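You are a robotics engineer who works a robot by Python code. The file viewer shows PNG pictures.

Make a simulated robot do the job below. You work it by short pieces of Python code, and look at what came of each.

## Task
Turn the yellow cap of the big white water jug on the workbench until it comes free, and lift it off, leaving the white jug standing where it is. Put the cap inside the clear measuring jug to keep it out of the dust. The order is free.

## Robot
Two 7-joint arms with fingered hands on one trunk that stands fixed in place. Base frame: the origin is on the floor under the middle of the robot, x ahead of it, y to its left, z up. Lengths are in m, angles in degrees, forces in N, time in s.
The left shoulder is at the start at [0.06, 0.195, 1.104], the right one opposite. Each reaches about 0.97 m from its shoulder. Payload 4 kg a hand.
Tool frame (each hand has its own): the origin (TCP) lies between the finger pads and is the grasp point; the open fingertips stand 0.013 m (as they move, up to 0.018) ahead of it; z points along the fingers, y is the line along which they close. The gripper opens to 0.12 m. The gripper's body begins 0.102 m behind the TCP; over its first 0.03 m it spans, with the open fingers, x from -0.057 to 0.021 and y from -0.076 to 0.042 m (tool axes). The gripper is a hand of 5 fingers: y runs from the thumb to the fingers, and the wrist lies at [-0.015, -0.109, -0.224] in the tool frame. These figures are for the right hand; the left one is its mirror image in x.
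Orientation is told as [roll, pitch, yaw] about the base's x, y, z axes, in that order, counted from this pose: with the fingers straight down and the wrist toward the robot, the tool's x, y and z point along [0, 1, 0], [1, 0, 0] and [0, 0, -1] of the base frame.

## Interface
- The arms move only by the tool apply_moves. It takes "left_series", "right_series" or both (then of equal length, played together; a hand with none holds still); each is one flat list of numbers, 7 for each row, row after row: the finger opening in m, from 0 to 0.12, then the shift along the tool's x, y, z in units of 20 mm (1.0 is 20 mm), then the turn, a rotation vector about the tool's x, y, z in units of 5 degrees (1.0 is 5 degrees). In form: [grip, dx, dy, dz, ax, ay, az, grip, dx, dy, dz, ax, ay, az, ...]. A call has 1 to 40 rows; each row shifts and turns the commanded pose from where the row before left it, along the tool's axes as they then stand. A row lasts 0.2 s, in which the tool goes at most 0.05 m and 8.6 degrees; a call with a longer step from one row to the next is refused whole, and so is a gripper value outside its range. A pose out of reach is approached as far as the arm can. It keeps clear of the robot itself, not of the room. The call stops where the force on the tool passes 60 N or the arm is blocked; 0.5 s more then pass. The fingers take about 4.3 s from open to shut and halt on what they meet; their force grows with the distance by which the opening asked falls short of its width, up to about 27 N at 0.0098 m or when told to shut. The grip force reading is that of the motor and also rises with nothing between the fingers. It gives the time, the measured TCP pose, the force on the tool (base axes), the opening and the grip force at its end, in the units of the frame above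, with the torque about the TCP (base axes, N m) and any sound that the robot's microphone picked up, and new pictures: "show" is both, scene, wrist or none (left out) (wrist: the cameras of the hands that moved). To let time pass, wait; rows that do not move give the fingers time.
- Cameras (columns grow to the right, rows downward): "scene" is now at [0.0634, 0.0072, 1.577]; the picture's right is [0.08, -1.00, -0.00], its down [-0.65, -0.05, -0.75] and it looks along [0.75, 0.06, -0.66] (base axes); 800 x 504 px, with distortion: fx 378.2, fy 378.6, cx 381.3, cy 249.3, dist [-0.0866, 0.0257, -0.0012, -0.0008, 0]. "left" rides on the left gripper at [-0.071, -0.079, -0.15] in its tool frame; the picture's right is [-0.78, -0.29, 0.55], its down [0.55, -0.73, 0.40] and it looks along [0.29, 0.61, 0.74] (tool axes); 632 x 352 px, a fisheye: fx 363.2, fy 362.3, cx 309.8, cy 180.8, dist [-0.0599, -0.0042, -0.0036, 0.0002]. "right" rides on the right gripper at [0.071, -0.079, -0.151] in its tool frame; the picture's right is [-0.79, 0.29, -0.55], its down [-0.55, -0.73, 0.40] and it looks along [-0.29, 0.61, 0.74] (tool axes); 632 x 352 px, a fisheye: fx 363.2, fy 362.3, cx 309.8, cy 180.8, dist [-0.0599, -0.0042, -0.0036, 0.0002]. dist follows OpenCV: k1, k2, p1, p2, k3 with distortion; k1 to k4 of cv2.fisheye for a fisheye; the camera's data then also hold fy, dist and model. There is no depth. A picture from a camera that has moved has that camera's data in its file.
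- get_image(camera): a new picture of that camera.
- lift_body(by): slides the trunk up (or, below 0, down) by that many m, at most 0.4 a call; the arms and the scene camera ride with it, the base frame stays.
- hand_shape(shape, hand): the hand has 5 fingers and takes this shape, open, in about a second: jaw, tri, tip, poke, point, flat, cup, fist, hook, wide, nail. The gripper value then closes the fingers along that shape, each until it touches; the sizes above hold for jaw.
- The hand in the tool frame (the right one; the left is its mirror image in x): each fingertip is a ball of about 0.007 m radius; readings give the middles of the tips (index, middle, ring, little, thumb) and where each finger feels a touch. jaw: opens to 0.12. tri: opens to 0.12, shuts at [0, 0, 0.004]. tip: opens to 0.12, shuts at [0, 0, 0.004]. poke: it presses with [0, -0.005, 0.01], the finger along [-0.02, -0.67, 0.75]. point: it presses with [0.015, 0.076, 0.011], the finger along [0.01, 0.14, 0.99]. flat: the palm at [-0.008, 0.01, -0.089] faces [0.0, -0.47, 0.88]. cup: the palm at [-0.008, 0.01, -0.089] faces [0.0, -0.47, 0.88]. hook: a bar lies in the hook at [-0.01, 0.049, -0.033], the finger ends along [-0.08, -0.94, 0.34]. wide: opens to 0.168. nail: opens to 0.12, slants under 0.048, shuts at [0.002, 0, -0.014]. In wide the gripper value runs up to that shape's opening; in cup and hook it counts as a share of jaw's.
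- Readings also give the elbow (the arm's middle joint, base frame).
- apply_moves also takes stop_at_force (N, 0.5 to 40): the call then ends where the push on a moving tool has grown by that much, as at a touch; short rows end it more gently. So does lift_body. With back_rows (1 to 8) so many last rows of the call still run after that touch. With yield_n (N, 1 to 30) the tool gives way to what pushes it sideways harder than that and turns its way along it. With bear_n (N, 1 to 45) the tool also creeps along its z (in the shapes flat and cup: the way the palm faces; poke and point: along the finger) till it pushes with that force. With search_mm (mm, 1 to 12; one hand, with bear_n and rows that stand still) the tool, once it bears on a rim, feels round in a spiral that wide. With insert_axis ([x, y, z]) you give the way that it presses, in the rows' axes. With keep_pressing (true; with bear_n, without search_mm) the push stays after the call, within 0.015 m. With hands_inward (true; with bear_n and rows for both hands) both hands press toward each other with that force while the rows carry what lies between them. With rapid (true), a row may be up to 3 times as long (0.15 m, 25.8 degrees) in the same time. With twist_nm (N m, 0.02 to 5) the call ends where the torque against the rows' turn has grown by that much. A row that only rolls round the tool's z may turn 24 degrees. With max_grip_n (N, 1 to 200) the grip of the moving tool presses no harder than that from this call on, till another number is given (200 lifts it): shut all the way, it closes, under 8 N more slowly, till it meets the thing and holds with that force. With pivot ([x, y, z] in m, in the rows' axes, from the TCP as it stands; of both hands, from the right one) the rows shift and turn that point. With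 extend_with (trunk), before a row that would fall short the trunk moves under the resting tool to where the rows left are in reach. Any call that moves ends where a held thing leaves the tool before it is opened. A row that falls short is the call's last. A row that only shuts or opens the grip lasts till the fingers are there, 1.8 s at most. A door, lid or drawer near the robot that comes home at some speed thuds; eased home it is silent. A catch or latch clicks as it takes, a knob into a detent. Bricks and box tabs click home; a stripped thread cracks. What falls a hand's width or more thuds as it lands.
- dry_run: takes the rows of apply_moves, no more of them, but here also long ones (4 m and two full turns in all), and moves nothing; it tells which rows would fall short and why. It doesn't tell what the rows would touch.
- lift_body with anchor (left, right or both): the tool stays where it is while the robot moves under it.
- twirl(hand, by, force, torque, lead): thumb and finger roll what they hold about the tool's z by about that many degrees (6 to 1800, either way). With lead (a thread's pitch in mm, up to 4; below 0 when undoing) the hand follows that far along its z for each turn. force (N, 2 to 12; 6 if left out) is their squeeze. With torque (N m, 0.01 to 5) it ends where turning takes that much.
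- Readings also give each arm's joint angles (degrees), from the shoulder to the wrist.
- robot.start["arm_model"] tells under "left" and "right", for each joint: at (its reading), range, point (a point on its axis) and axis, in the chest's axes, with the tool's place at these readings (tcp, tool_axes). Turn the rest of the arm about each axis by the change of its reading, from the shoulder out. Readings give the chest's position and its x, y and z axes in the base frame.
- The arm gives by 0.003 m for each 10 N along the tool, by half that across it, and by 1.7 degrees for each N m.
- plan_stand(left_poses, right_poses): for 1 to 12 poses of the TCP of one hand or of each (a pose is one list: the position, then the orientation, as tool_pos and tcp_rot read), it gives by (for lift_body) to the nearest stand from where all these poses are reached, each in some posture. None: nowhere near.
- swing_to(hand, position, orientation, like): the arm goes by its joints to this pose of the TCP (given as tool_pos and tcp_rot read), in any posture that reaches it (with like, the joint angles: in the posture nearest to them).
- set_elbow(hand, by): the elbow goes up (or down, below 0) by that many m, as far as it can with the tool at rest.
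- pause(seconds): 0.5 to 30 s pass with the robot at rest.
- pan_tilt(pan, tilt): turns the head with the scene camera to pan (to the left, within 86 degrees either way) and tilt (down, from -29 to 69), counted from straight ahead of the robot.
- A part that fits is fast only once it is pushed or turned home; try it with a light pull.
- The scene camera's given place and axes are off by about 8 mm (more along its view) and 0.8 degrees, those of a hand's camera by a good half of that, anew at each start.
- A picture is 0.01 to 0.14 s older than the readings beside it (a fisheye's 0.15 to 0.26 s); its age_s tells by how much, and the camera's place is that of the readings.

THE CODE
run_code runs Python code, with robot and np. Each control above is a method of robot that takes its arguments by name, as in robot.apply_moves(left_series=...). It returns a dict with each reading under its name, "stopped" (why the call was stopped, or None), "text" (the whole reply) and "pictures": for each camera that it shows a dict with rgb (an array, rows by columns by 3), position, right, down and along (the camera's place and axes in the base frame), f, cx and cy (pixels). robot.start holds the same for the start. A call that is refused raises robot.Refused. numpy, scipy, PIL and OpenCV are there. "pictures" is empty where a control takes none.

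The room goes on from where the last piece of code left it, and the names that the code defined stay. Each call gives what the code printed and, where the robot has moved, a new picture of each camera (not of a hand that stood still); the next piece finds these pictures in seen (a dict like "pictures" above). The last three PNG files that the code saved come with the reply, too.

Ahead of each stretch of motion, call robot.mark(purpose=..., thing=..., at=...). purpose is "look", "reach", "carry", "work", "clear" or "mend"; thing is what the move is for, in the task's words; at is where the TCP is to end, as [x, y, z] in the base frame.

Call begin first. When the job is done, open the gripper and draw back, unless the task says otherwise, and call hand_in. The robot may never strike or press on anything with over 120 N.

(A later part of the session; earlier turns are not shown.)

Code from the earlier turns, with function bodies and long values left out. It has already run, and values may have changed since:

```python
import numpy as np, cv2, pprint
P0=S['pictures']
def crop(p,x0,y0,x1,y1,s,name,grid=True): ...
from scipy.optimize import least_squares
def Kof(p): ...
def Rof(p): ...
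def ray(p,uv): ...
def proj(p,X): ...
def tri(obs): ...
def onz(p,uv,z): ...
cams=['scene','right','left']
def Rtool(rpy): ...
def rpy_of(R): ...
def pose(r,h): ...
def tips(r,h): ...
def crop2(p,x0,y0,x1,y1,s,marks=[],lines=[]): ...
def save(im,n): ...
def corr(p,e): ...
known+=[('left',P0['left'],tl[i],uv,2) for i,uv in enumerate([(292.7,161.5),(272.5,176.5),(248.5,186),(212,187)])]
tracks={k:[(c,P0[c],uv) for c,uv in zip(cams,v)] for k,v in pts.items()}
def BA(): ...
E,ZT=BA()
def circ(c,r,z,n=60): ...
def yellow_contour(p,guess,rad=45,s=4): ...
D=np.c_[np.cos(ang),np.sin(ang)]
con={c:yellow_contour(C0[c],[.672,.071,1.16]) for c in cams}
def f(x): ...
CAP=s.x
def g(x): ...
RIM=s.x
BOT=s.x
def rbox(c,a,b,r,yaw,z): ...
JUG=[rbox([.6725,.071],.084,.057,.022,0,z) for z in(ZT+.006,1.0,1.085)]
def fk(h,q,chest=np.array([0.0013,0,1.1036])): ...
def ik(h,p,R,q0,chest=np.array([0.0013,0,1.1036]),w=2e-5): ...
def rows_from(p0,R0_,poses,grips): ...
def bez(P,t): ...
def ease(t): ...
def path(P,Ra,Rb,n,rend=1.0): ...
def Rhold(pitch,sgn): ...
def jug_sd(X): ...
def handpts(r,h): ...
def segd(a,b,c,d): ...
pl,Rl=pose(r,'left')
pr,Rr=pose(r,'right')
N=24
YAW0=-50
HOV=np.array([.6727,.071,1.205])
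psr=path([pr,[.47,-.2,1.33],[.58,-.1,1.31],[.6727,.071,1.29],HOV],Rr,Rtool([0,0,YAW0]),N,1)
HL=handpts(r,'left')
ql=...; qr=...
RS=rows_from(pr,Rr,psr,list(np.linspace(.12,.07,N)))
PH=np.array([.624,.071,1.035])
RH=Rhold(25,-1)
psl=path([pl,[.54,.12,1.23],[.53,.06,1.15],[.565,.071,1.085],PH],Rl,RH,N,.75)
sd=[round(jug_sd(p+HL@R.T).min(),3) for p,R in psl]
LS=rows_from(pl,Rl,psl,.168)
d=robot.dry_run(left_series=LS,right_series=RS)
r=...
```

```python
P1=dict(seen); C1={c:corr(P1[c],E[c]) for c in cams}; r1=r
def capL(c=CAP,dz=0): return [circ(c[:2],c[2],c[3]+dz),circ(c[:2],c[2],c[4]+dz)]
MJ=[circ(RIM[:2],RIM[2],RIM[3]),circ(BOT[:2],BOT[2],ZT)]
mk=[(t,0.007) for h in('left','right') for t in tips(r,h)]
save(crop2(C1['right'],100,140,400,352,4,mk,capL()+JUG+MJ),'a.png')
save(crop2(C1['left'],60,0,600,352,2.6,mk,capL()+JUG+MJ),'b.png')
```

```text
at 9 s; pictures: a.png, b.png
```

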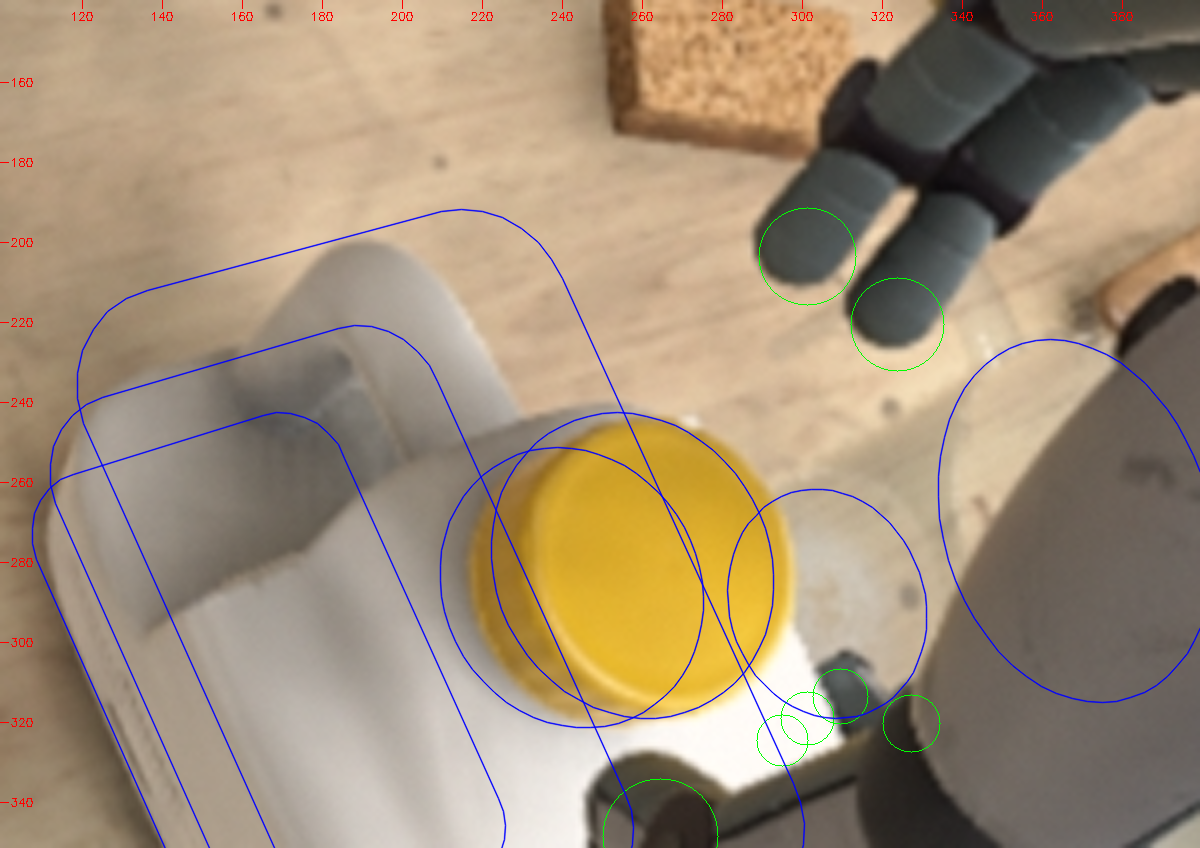

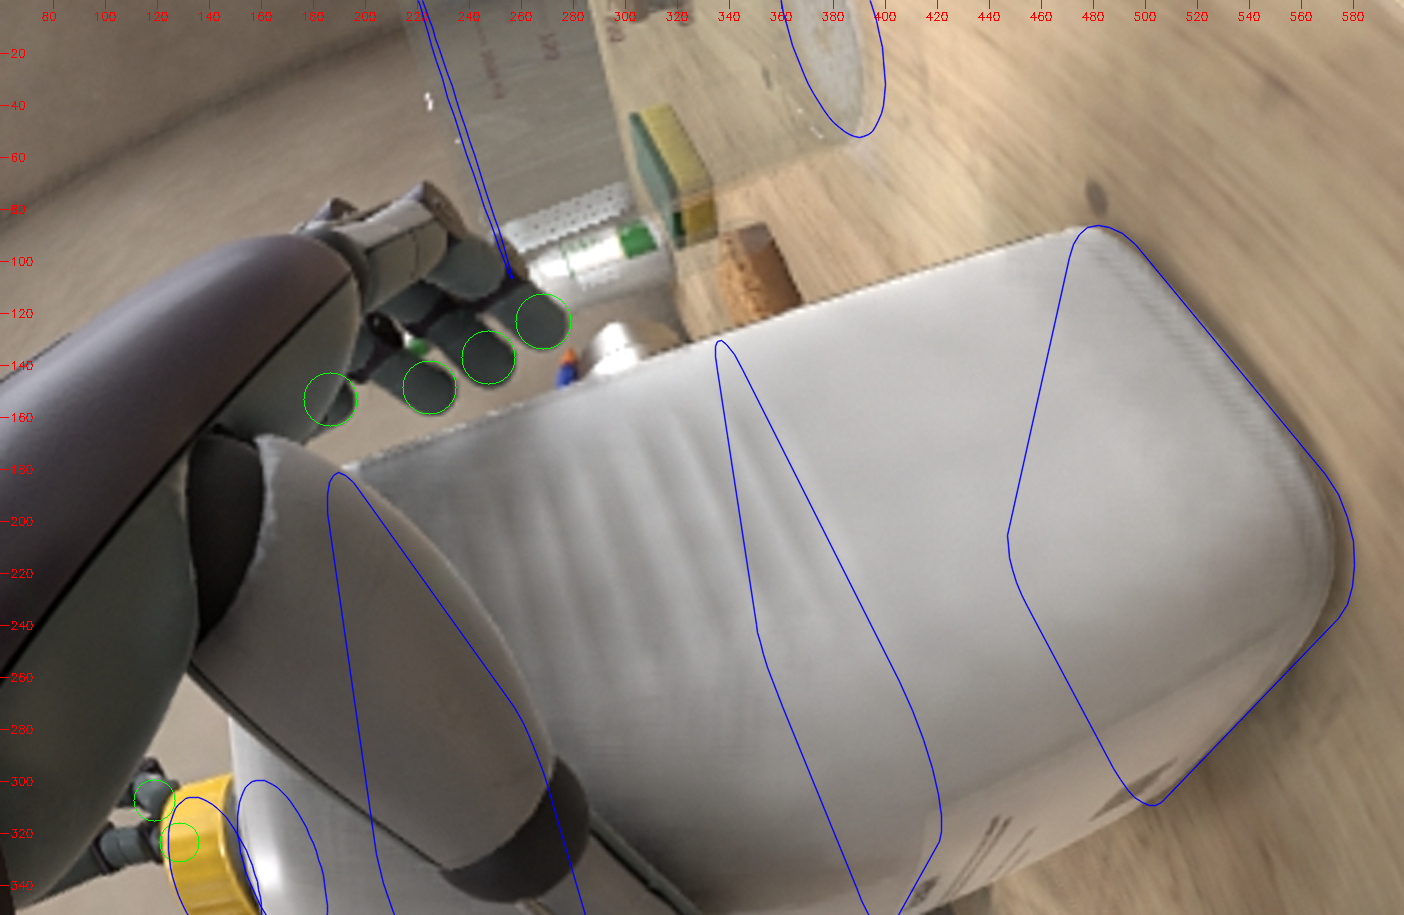

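```python
for k,uv in dict(k5=(168,142),k6=(209.3,179.7),k3=(326.7,288),k4=(322,241),cork=(253,172),cap=(264.5,280)).items(): tracks[k].append(('right',P1['right'],uv))
tracks['k1'].append(('left',P1['left'],(481,75)))
tracks['k8']=tracks['k8'][1:]
tl1,tr1=tips(r1,'left'),tips(r1,'right')
known+=[('right',P1['right'],tr1[0],(299,200),2),('right',P1['right'],tr1[1],(322,215.5),2),('right',P1['right'],tr1[4],(261,341),4),
('left',P1['left'],tr1[0],(118.5,305),2),('left',P1['left'],tl1[0],(268.5,123.5),2),('left',P1['left'],tl1[1],(248,137.5),2)]
E,ZT=BA()
C0={c:corr(P0[c],E[c]) for c in cams}; C1={c:corr(P1[c],E[c]) for c in cams}
views=[(C0[c],con[c]) for c in cams]+[(C1['right'],yellow_contour(C1['right'],[.672,.07,1.16]))]
def f(x):
    X=np.vstack([circ(x[:2],x[2]-.0015,x[3]),circ(x[:2],x[2],x[3]-.0015),circ(x[:2],x[2],x[4])]); r=[]
    for p,cn in views: r+=list((proj(p,X)@D.T).max(0)-(cn@D.T).max(0))
    return r
s=least_squares(f,[.672,.071,.023,1.168,1.145],loss='soft_l1',f_scale=.5,x_scale=.01); print('cap',s.x,np.std(s.fun)); CAP=s.x
save(crop2(C1['right'],100,140,400,352,4,mk,capL(CAP)+JUG+MJ),'a.png')
save(crop2(C1['left'],60,0,600,352,2.6,mk,capL(CAP)+JUG+MJ),'b.png')
```

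```text
scene [-0.0016 -0.0066  0.0073] [-0.1987  0.0473 -0.4723]
right [-0.0013 -0.0041 -0.0037] [-0.3291  1.3608  0.0856]
left [ 0.0022  0.0044 -0.0059] [ 0.2631  0.1723 -0.1976]
table 0.8998953465090546 cost 36.280930551144806
k1 [0.588  0.0181 0.8999] [array([0.2, 0.1]), array([-0., -0.]), array([0.1, 0.1]), array([0. , 0.1])]
k2 [ 0.5652 -0.101   0.8999] [array([0.1, 0. ]), array([ 0.2, -0.1]), array([-0. ,  0.2])]
k3 [ 0.6026 -0.1818  0.9   ] [array([0.1, 0.1]), array([ 0.3, -0. ]), array([-0.1, -0. ]), array([-0.2,  0.3])]
k4 [ 0.6746 -0.2149  0.8998] [array([-0. , -0.2]), array([ 0.6, -0.3]), array([-0.,  0.]), array([0.1, 1. ])]
k5 [ 0.8991 -0.021   0.8999] [array([0.1, 0. ]), array([-0. , -0.1]), array([0.2, 0.1]), array([-0.1, -0.1])]
k6 [ 0.8256 -0.0653  0.8999] [array([ 0., -0.]), array([ 0.1, -0.1]), array([-0.1,  0.1]), array([0.1, 0.1])]
cap [0.6701 0.0693 1.1701] [array([ 0. , -0.3]), array([-0.2,  0. ]), array([0.2, 0. ]), array([-0. , -0.1])]
cork [ 0.8203 -0.1428  0.9022] [array([0.3, 0.4]), array([-0.1, -0.2]), array([-0.2, -0.1]), array([0.1, 0.1])]
k7 [ 0.5265 -0.1376  0.8999] [array([ 0. , -0.1]), array([ 0.1, -0. ]), array([0. , 0.2])]
k8 [0.5275 0.0137 0.8999] [array([-0.2, -0. ]), array([ 0.1, -0.1])]
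spn [ 0.9449 -0.0667  0.9014] [array([ 0.1, -0.1]), array([-0.7,  0.5]), array([-0.3, -0.5])]
k9 [ 0.5255 -0.328   0.8999] [array([-0.1,  0.1]), array([0.1, 0. ])]
wall [ 1.1642 -0.5369  1.3912] [array([-0.1,  0. ]), array([0.1, 0.1])]
hole [0.8751 0.3294 0.9365] [array([-0.2, -0. ]), array([ 0.1, -0.1])]
screw [0.8045 0.3892 0.9322] [array([-0.1, -0. ]), array([ 0.1, -0. ])]
[array([-0. ,  0.2]), array([-0.1, -0.1]), array([-0.4, -0.5]), array([ 1. , -0.1]), array([-0.9, -0.2]), array([-0.3,  0.7]), array([0.5, 0.3]), array([-0.5, -0.3]), array([-0.4, -0.8]), array([-2.7, -4. ]), array([-1.5, -2.2]), array([-0.2, -1.4]), array([-2.8, -2.6]), array([-0.6, -0.7]), array([-0.9, -0.6]), array([-1.1,  0.1]), array([ 1.5, -0. ]), array([2.2, 1.4]), array([1.2, 2.5]), array([4.7, 2.6]), array([ 9.3, 17.9]), array([-0.6, -0.4]), array([-1.3, -0.8])]
cap [0.6694 0.0691 0.0227 1.1737 1.1488] 0.6110276702061004
at 9 s; pictures: a.png, b.png
```

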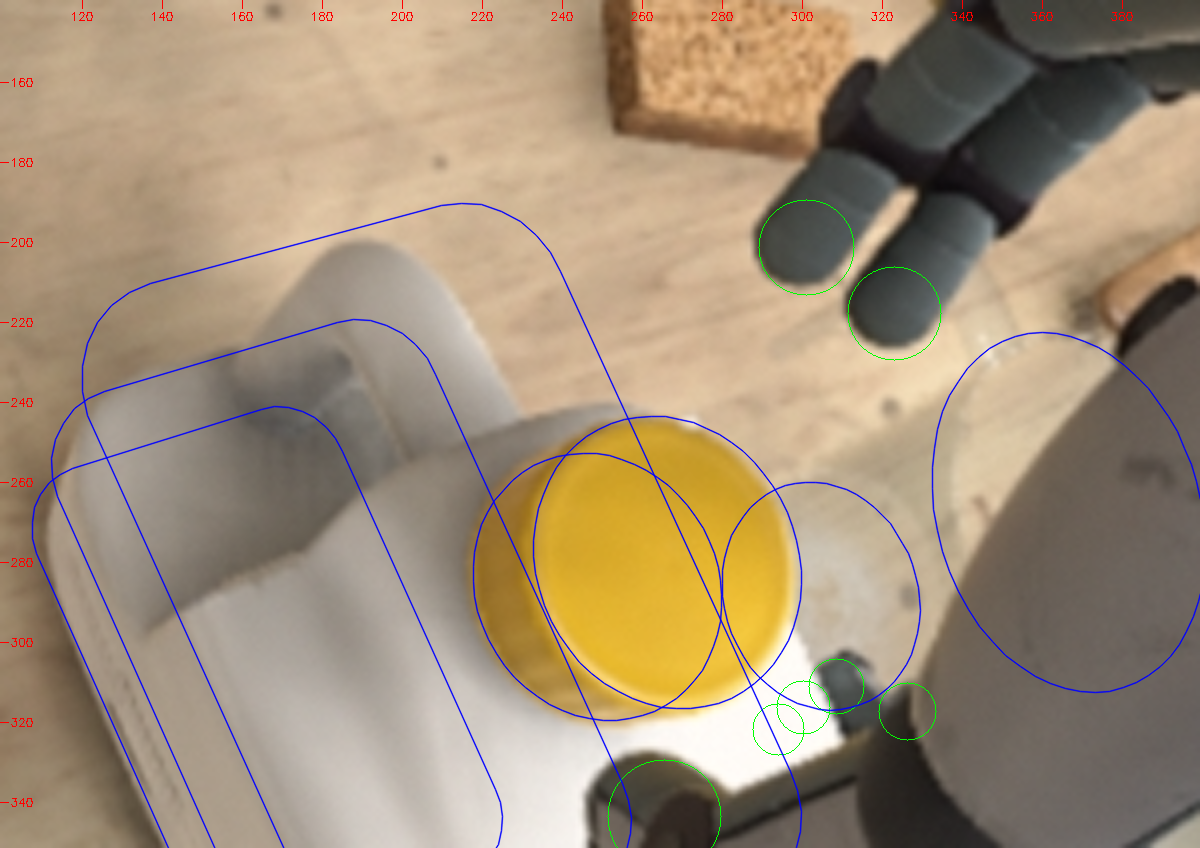

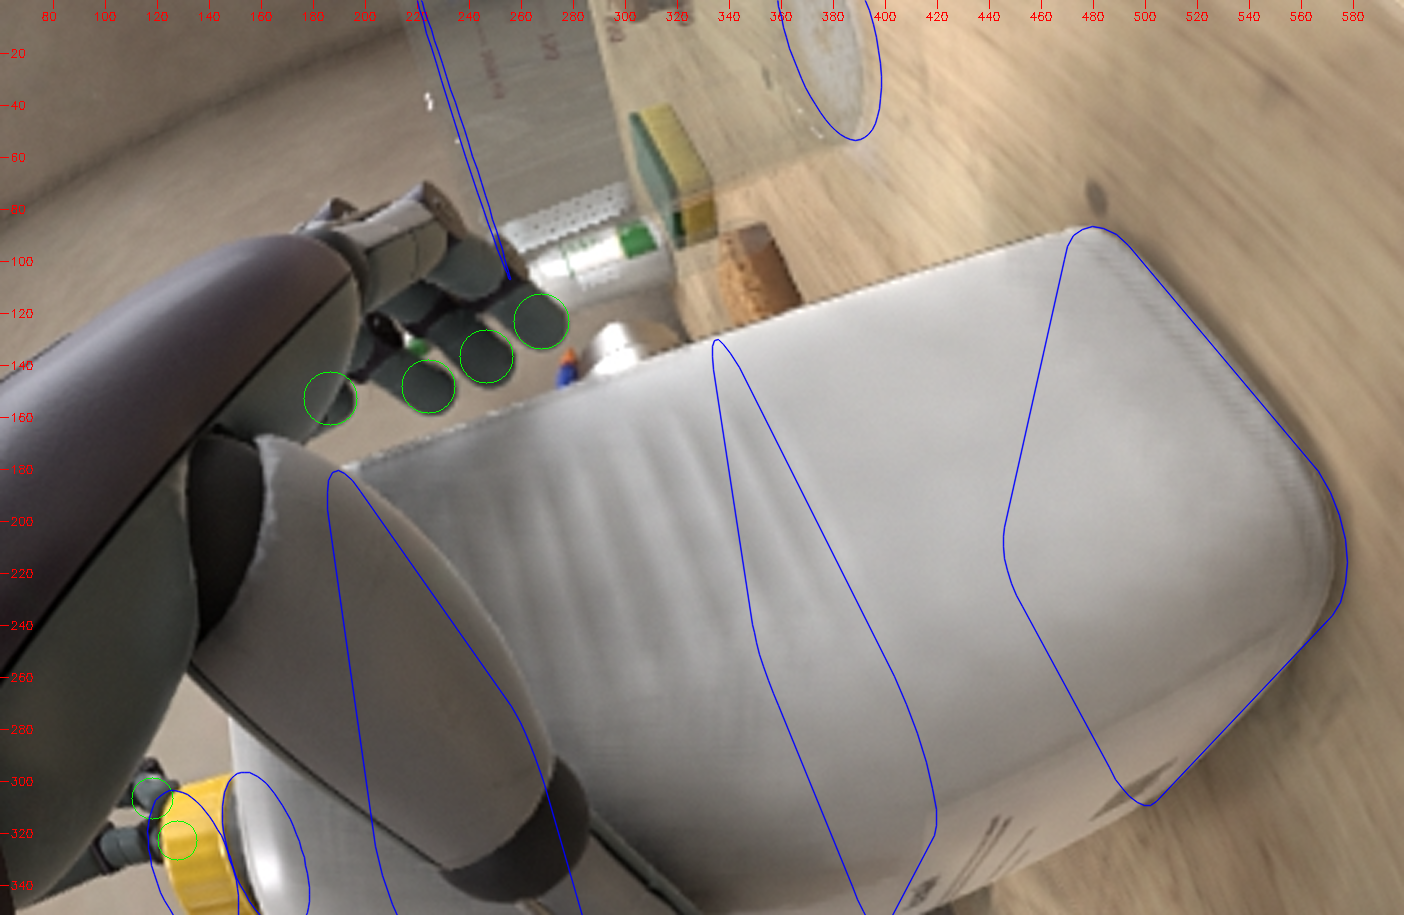

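```python
known[-3]=('left',P1['left'],tr1[1],(118.5,305),2)
pl,Rl=pose(r,'left'); tgt=np.array([pl[0],.0695,pl[2]])
robot.mark(purpose='reach',thing='white water jug',at=tgt.tolist())
LS=rows_from(pl,Rl,[(pl+(tgt-pl)*t,Rl) for t in(.34,.67,1,1,1)],.10)
r=robot.apply_moves(left_series=LS,max_grip_n=22); print(r['text'])
```

```text
clock: 11.6
left_tool_pos: [0.6227, 0.0688, 1.036]
left_tcp_rot: [65.2, 0.8, -90.7]
left_force: [-4.4, 2.7, 3.9]
left_mean force: [-3.78, 3.25, 4.13]
left_torque: [0.45, -0.07, -0.31]
left_finger_gap: 0.1179
left_gripper_force: 21.5
left_shape: wide
left_fingertips: [[-0.0061, 0.0612, 0.0047], [0.0114, 0.0617, 0.0047], [0.0274, 0.0611, 0.0011], [0.044, 0.0741, -0.0207], [-0.0004, -0.0652, 0.0025]]
left_touch: [[-0.0055, 0.0581, 0.0045], [0.0118, 0.0578, 0.0051], [0.0274, 0.057, 0.0009], [0.0473, 0.052, -0.0468], [-0.001, -0.0539, -0.0264]]
left_joint angles: [-118.4, -64.5, -105.6, 135.1, -155.9, 30.9, -0.3]
left_elbow: [0.2476, 0.4912, 1.1449]
right_tool_pos: [0.6705, 0.0712, 1.2074]
right_tcp_rot: [-0.2, 0.0, -49.9]
right_force: [0.8, -0.8, 1.1]
right_mean force: [0.28, 0.03, -0.16]
right_torque: [-0.02, 0.0, 0.0]
right_finger_gap: 0.0707
right_gripper_force: 0.1
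right_shape: tri
right_fingertips: [[0.0077, 0.0417, 0.0047], [-0.0095, 0.0409, 0.0051], [-0.0236, -0.0098, -0.0661], [-0.0373, -0.0107, -0.073], [-0.0003, -0.043, 0.0026]]
right_joint angles: [-35.7, 56.7, 18.3, 43.9, -65.8, 100.1, 93.2]
right_elbow: [0.3085, -0.0706, 1.3233]
left joints allow a turn about the tool's z of: [30.0, -10.0]
trunk travel left (down, up): [-0.526, 0.064]
chest position: [0.0019, 0.0019, 1.1031]
chest axes: [[1.0, -0.0001, -0.0016], [0.0, 1.0, -0.0015], [0.0016, 0.0015, 1.0]]
head pan, tilt: [4.6, 41.0]
at 12 s; pictures: scene, left
```

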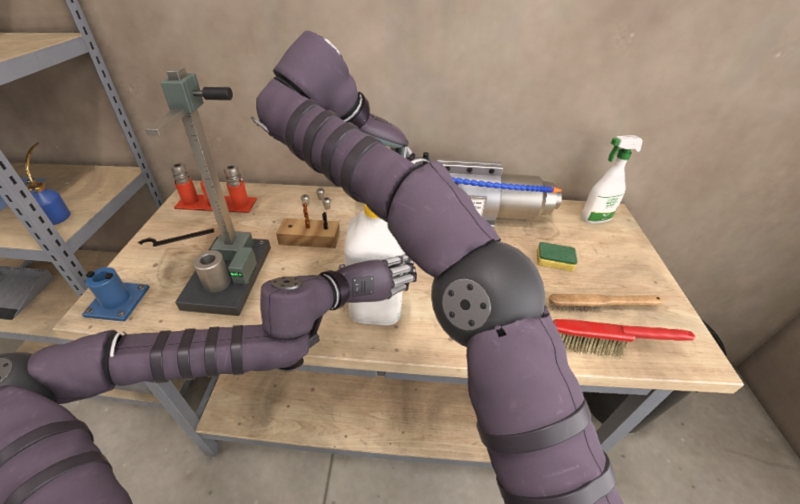

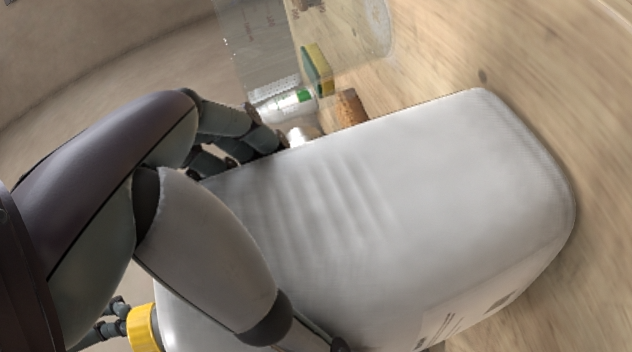

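```python
g=robot.get_image(camera='right'); p2=corr(g['pictures']['right'],E['right'])
cn=yellow_contour(p2,[.672,.07,1.16]); cn1=views[3][1]
for p,c in((C1['right'],cn1),(p2,cn)):
    m=(c.max(0)+c.min(0))/2; print(m,onz(p,m,1.160))
save(crop2(p2,100,140,400,352,4,[],capL(CAP)),'a.png')
```

```text
[258.125 281.75 ] [0.6702 0.0683 1.16  ]
[256.25 281.25] [0.6708 0.0694 1.16  ]
at 12 s; pictures: a.png
```

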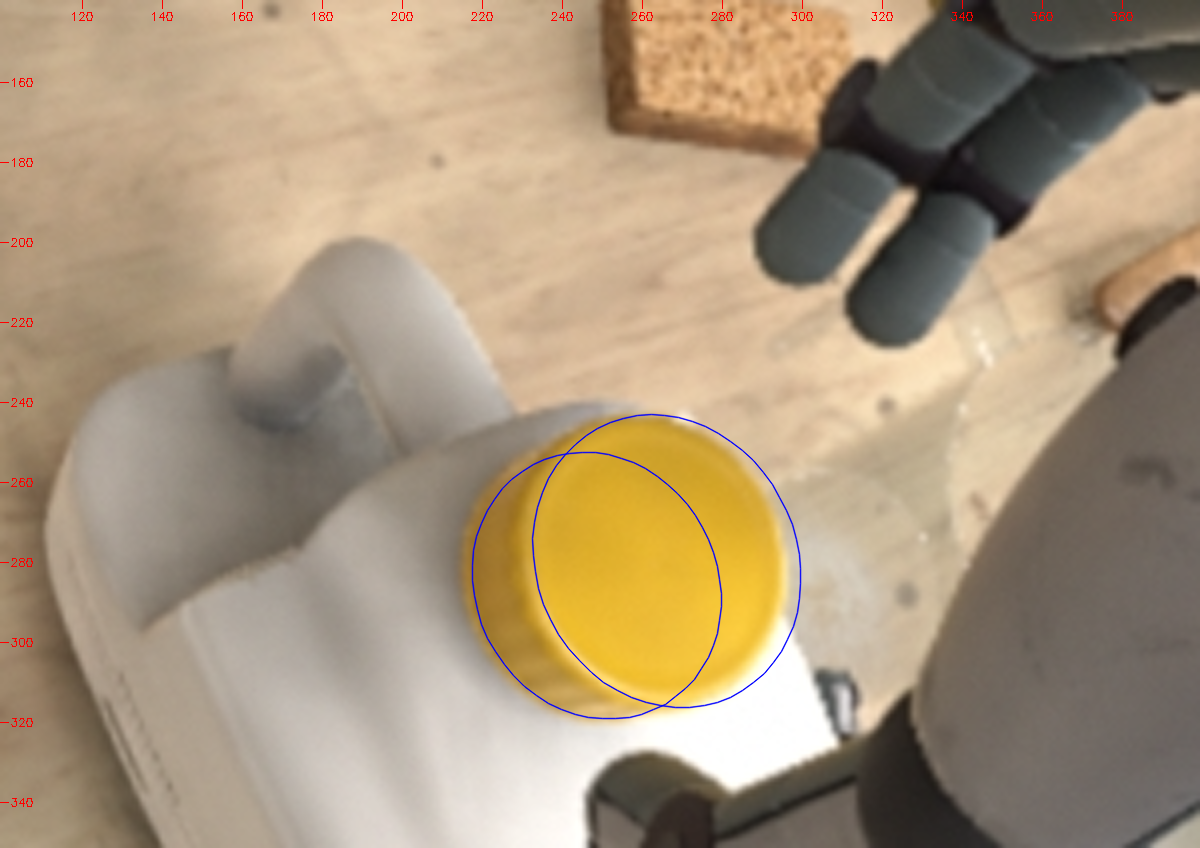

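```python
def brief(r,hs=('left','right')):
    print('t',r['clock'],'stopped:',r['stopped'])
    for l in r['text'].split('\n'):
        if any(k in l for k in('elbow','chest','head pan','trunk travel','_shape','clock','left_fingertips','left_joint','left joints')): continue
        print('  ',l)
pr,Rr=pose(r,'right'); G=np.array([.6708,.0700,1.1635])
ps=path([pr,G],Rr,Rtool([0,0,-55]),5)
RS=rows_from(pr,Rr,ps,[.07,.068,.064,.06,.06])
d=robot.dry_run(right_series=RS); print(d['text'])
if 'every row' in d['text']:
    robot.mark(purpose='reach',thing='yellow cap',at=G.tolist())
    r=robot.apply_moves(right_series=RS+[.03,0,0,0,0,0,0]*2,max_grip_n=200); brief(r)
```

```text
every row is in reach
right fingertips at the last pose, as now bent (base frame): [[0.702, 0.04, 1.158], [0.688, 0.03, 1.158], [0.646, 0.064, 1.229], [0.635, 0.058, 1.236], [0.647, 0.105, 1.16]]
t 14.7 stopped: None
   left_tool_pos: [0.6229, 0.0684, 1.0358]
   left_tcp_rot: [65.7, 1.0, -90.9]
   left_force: [-2.7, 1.8, 3.6]
   left_mean force: [-4.33, 1.92, 3.94]
   left_torque: [0.57, -0.26, -0.39]
   left_finger_gap: 0.1186
   left_gripper_force: 22.4
   left_touch: [[-0.0072, 0.0568, 0.0049], [0.0107, 0.0568, 0.0045], [0.0271, 0.0559, 0.0013], [0.0452, 0.0516, -0.0462], [-0.0011, -0.0539, -0.0261]]
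   right_tool_pos: [0.672, 0.0686, 1.1636]
   right_tcp_rot: [0.2, -0.1, -55.0]
   right_force: [2.4, -2.0, -0.6]
   right_mean force: [1.49, -1.91, 0.05]
   right_torque: [-0.1, -0.04, 0.03]
   right_finger_gap: 0.0357
   right_gripper_force: 17.5
   right_fingertips: [[0.0095, 0.0224, 0.0054], [-0.0092, 0.025, 0.0046], [-0.0241, -0.0084, -0.0752], [-0.0373, -0.008, -0.0818], [-0.0006, -0.0302, 0.0045]]
   right_touch: [[0.0077, 0.0189, 0.0053], [-0.0082, 0.0192, 0.0049], -, -, [-0.0006, -0.0255, 0.0034]]
   right_joint angles: [-34.3, 56.1, 16.5, 51.8, -63.7, 97.7, 102.8]
   right joints allow a turn about the tool's z of: [10.0, -150.0]
at 15 s; pictures: scene, right
```

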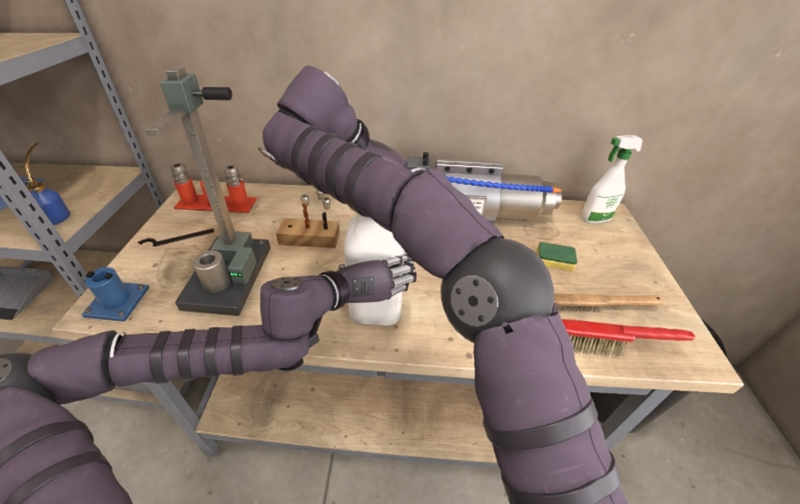

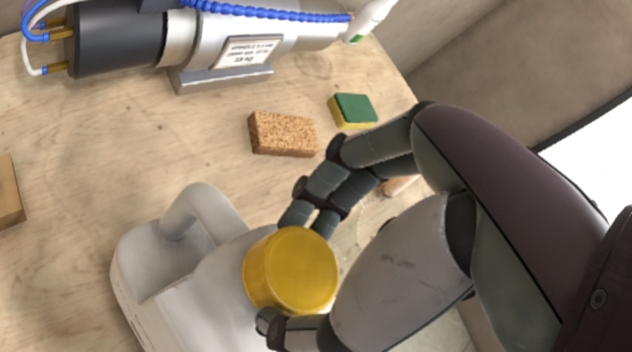

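```python
def turn_rows(degs,g,lead=.004):
    out=[]
    for a in degs: out+=[g,0,0,-lead*a/360/.02,0,0,-a/5]
    return out
Pg=dict(seen)
robot.mark(purpose='work',thing='yellow cap',at=G.tolist())
r=robot.apply_moves(right_series=[.015,0,0,0,0,0,0]+turn_rows([2,3,4,5,6,7,8],.015),pivot=[-.001,-.002,0],twist_nm=2.5); brief(r)
```

```text
t 16.9 stopped: None
   left_tool_pos: [0.6237, 0.0678, 1.0366]
   left_tcp_rot: [65.3, 0.5, -89.2]
   left_force: [-1.5, -3.6, 4.3]
   left_torque: [0.3, -0.1, 0.19]
   left_finger_gap: 0.1194
   left_gripper_force: 21.9
   left_touch: [[-0.0065, 0.0584, 0.0045], [0.0107, 0.0584, 0.006], [0.0264, 0.0573, 0.0011], [0.0468, 0.053, -0.0462], [-0.0003, -0.0534, -0.0244]]
   right_tool_pos: [0.6729, 0.0733, 1.1637]
   right_tcp_rot: [0.3, -0.4, -21.1]
   right_force: [8.0, 4.9, -1.1]
   right_torque: [-0.08, -0.19, -0.04]
   right_finger_gap: 0.0326
   right_gripper_force: 27.3
   right_fingertips: [[0.0105, 0.0234, 0.0055], [-0.0079, 0.0262, 0.0048], [-0.0238, -0.0059, -0.0776], [-0.0376, -0.0068, -0.0842], [-0.0046, -0.0291, 0.0033]]
   right_touch: [[0.0094, 0.0197, 0.005], [-0.008, 0.0221, 0.0048], -, -, [-0.006, -0.0242, 0.0034]]
   right_joint angles: [-25.9, 42.9, 22.9, 74.7, -67.4, 73.9, 83.5]
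   right joints allow a turn about the tool's z of: [40.0, -120.0]
at 17 s; pictures: scene, right
```

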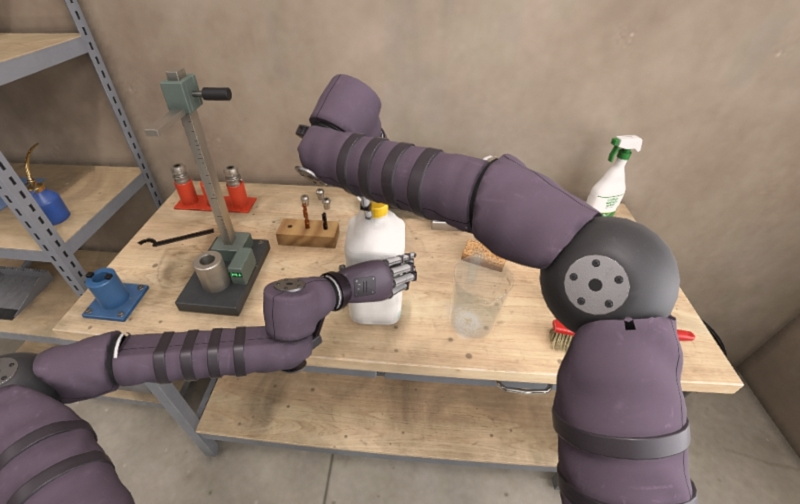

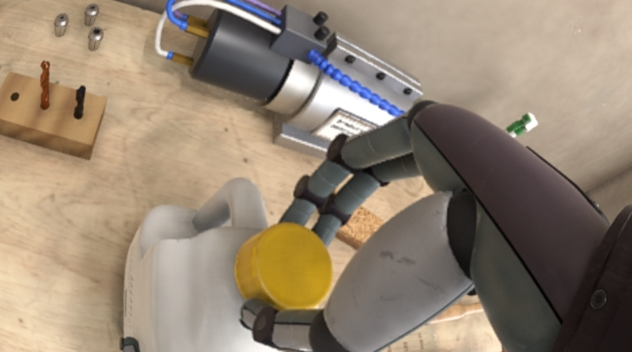

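```python
def capest(p,r,z=1.160):
    p=corr(p,E['right']); c=yellow_contour(p,[.672,.07,1.16]); h=cv2.convexHull(c.astype(np.float32))[:,0]
    m=(h.max(0)+h.min(0))/2; X=onz(p,m,z); pr,Rr=pose(r,'right'); print('cap px',m,'base',X,'tool',Rr.T@(X-pr)); return X
capest(Pg['right'],{'right_tool_pos':[0.672, 0.0686, 1.1636],'right_tcp_rot':[0.2,-0.1,-55]})
X=capest(seen['right'],r)
save(np.hstack([crop2(corr(Pg['right'],E['right']),210,190,370,352,4),crop2(corr(seen['right'],E['right']),210,190,370,352,4)]),'a.png')
save(np.hstack([crop2(C0['scene'],325,180,425,340,6,[],JUG[:1]+capL(CAP)),crop2(corr(seen['scene'],E['scene']),325,180,425,340,6,[],JUG[:1]+capL(CAP))]),'b.png')
```

```text
cap px [290.25 270.75] base [0.6704 0.0702 1.16  ] tool [-0.0004 -0.0022  0.0036]
cap px [283.75 266.  ] base [0.6732 0.0772 1.16  ] tool [ 0.0037 -0.0011  0.0037]
at 17 s; pictures: a.png, b.png
```

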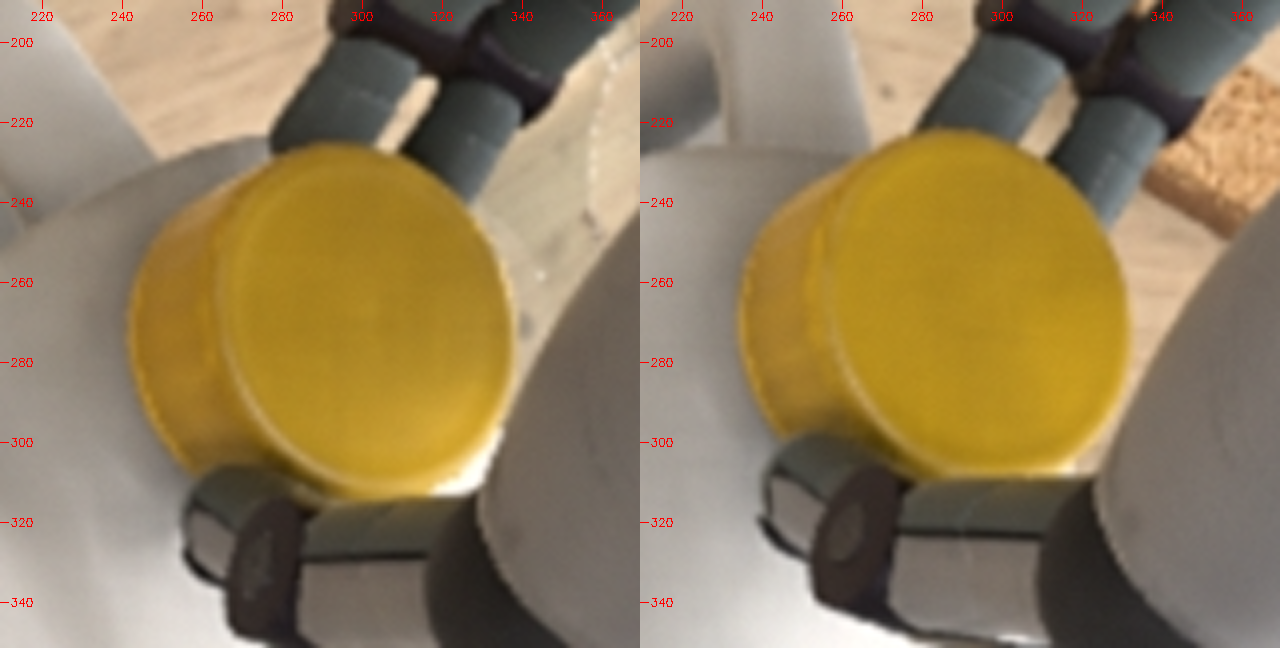

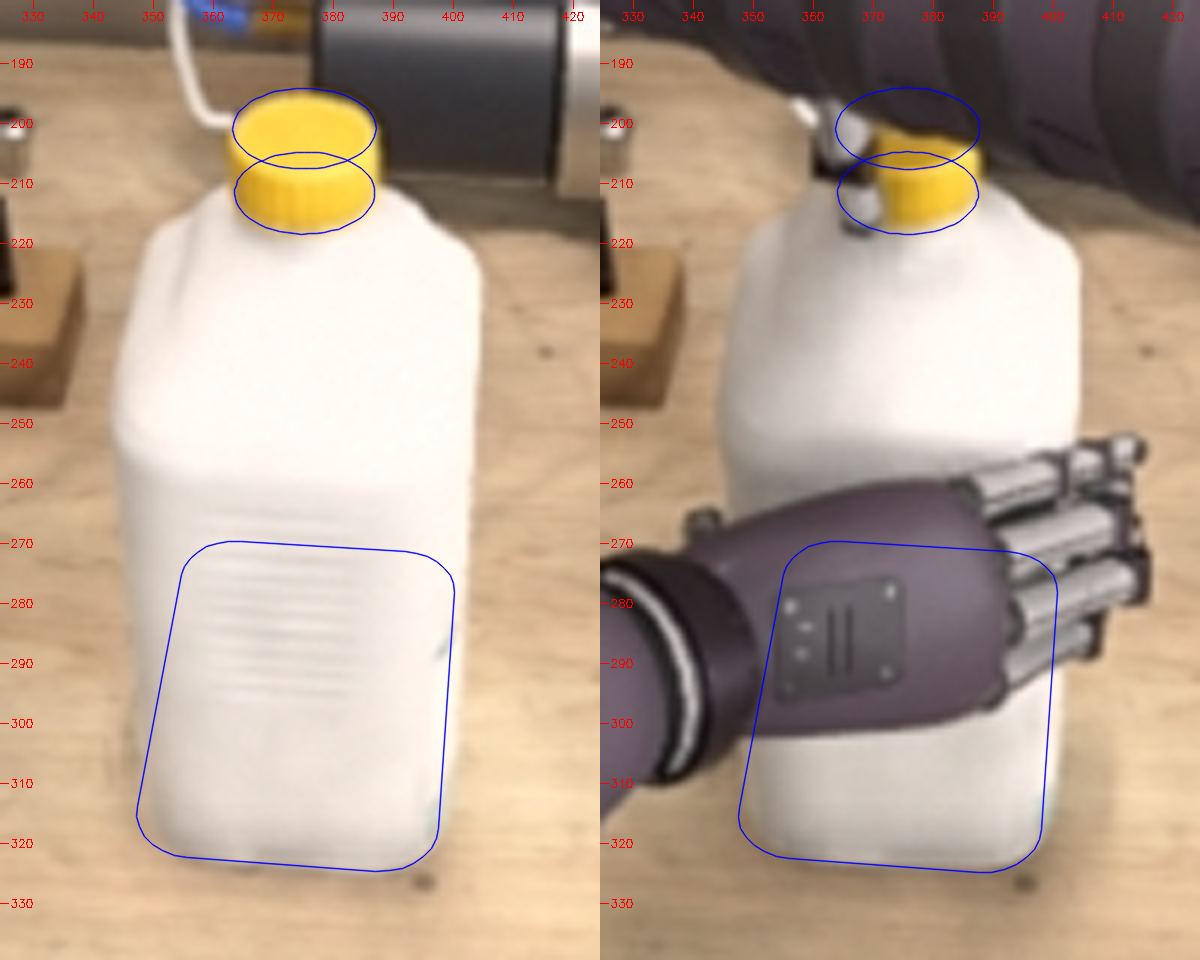

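```python
g=robot.get_image(camera='right'); print(g['text']); pR=g['pictures']['right']; print(pR['position'],seen['right']['position'])
pr,Rr=pose(r,'right'); print(pr+Rr@np.array([.071,-.079,-.151]))
gs=robot.get_image(camera='scene')['pictures']['scene']; gl=robot.get_image(camera='left')['pictures']['left']
KP={k:tri([(corr(p,E[c]),uv) for c,p,uv in v])[0] for k,v in tracks.items()}
mk=[(t,0.007) for h in('left','right') for t in tips(r,h)]+[(x,.004) for x in KP.values()]
save(crop2(corr(pR,E['right']),0,0,400,352,3,mk,capL(CAP)+JUG),'a.png')
save(crop2(corr(gs,E['scene']),325,180,425,340,7,mk,capL(CAP)),'b.png')
save(crop2(corr(gl,E['left']),60,0,600,352,2.6,mk,capL(CAP)+JUG),'c.png')
```

```text
taken
[0.6241 0.166  1.315 ] [0.6241 0.166  1.315 ]
[0.6235 0.1676 1.3145]
at 17 s; pictures: a.png, b.png, c.png
```

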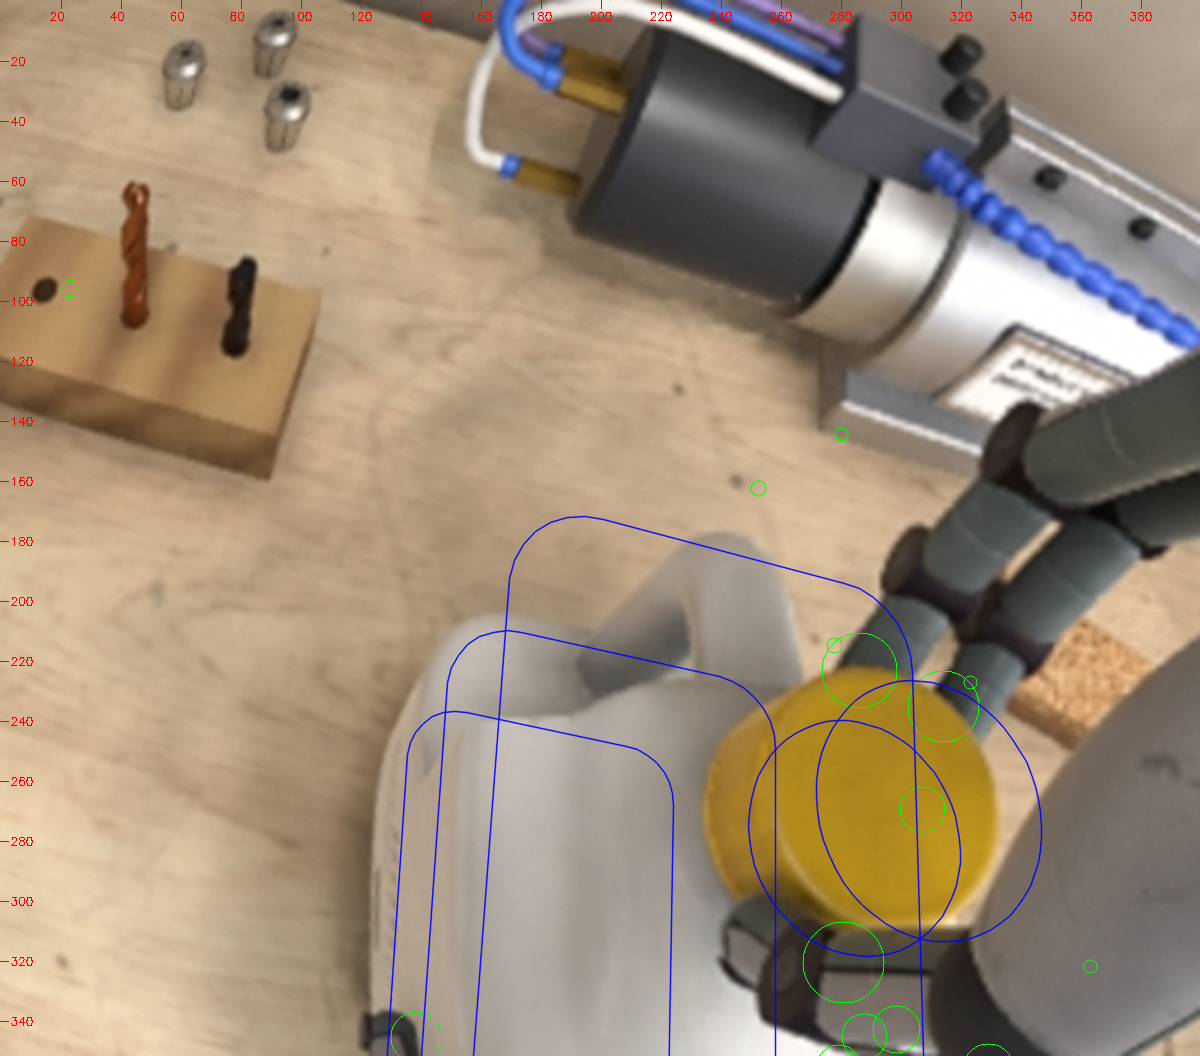

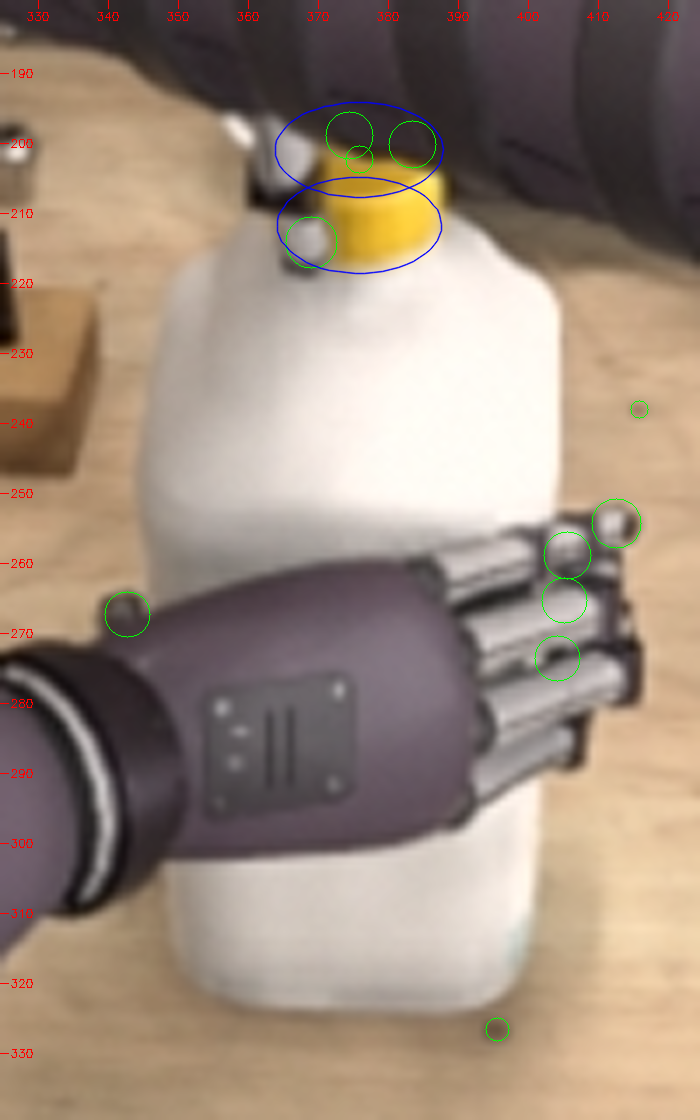

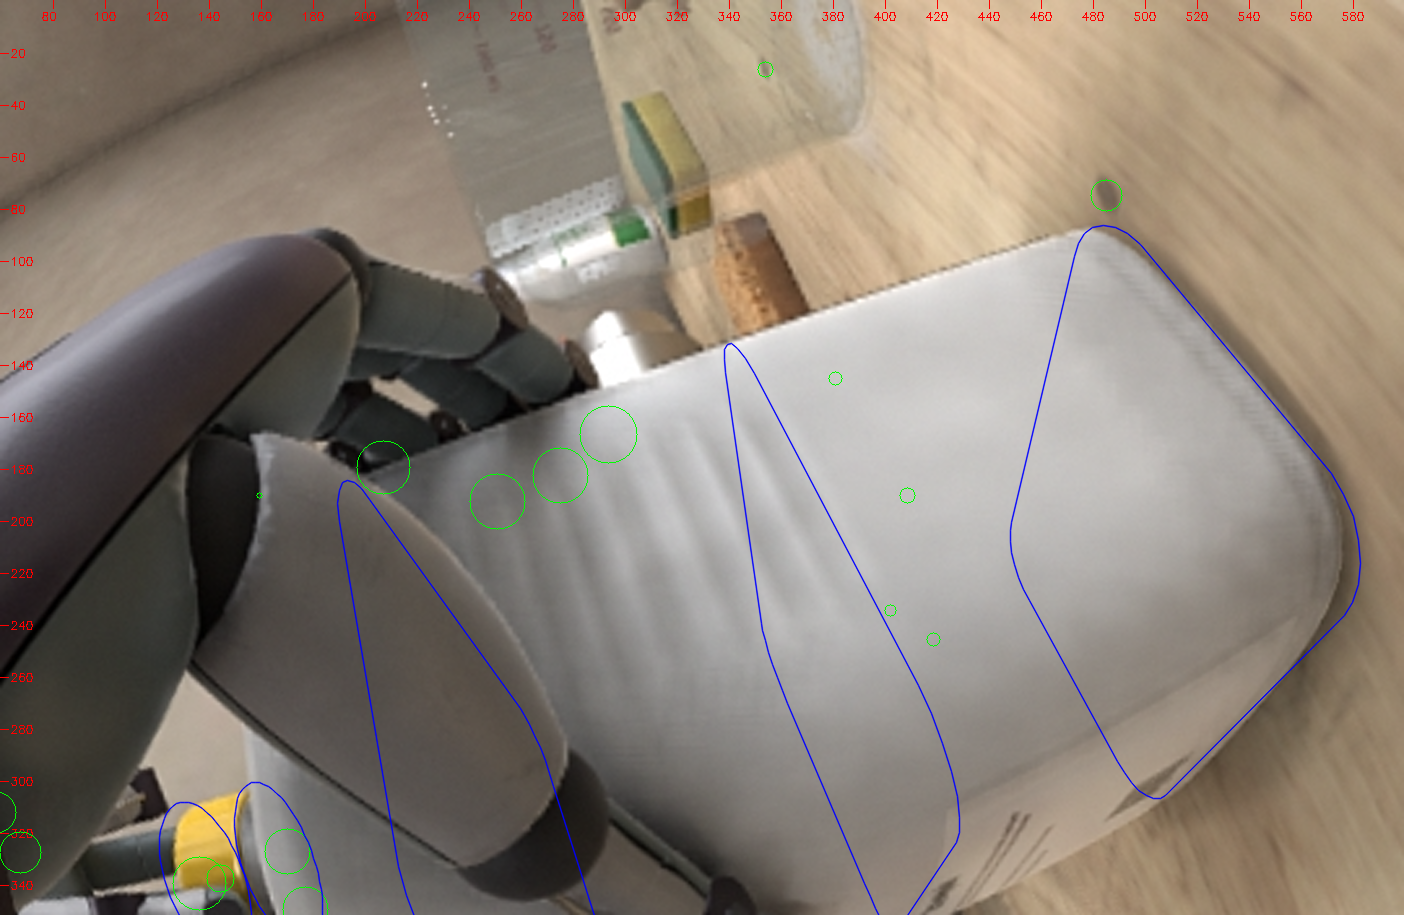

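```python
r=robot.pause(seconds=.5); brief(r)
```

```text
t 17.4 stopped: None
   left_tool_pos: [0.6232, 0.0694, 1.0354]
   left_tcp_rot: [65.2, 0.2, -89.9]
   left_force: [-3.8, 0.8, 2.5]
   left_mean force: [-2.62, -1.02, 3.1]
   left_torque: [0.18, -0.07, 0.01]
   left_finger_gap: 0.1091
   left_gripper_force: 22.0
   left_touch: [[-0.0059, 0.0593, 0.0046], [0.0112, 0.0592, 0.005], [0.0277, 0.0581, 0.001], [0.0469, 0.0537, -0.0464], [-0.0002, -0.0527, -0.0245]]
   right_tool_pos: [0.6727, 0.075, 1.1625]
   right_tcp_rot: [0.4, -0.6, -19.9]
   right_force: [6.7, 3.2, 0.3]
   right_mean force: [8.18, 4.1, 0.23]
   right_torque: [0.01, -0.21, 0.09]
   right_finger_gap: 0.0321
   right_gripper_force: 27.3
   right_fingertips: [[0.0106, 0.0229, 0.0052], [-0.0082, 0.0269, 0.0047], [-0.0238, -0.0059, -0.0776], [-0.0376, -0.0068, -0.0842], [-0.0096, -0.0278, 0.0033]]
   right_touch: [[0.0091, 0.0181, 0.0049], [-0.0083, 0.023, 0.0048], -, -, [-0.0103, -0.0245, 0.0035]]
   right_joint angles: [-25.5, 42.6, 23.2, 75.4, -67.5, 72.9, 82.7]
at 17 s; pictures: scene, left
```

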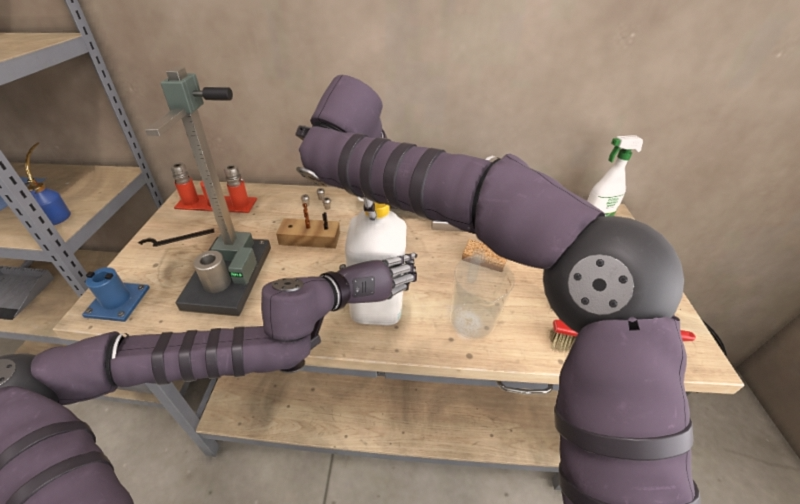

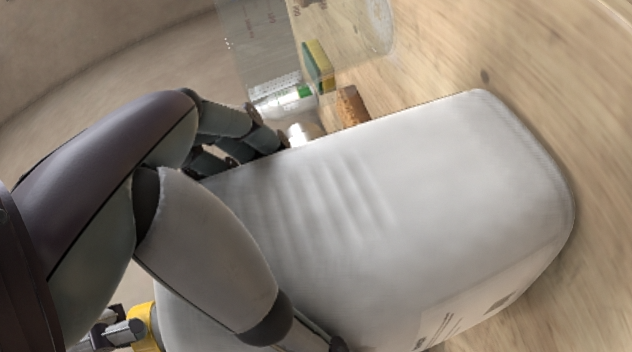

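```python
pR=robot.get_image(camera='right')['pictures']['right']
X=capest(pR,r)
mk=[(t,0.007) for h in('left','right') for t in tips(r,h)]+[(x,.004) for x in KP.values()]
save(crop2(corr(pR,E['right']),0,0,400,352,3,mk,capL(CAP)+JUG),'a.png')
```

```text
cap px [298.875 272.25 ] base [0.6695 0.0701 1.16  ] tool [-0.0057 -0.0014  0.0024]
at 17 s; pictures: a.png
```

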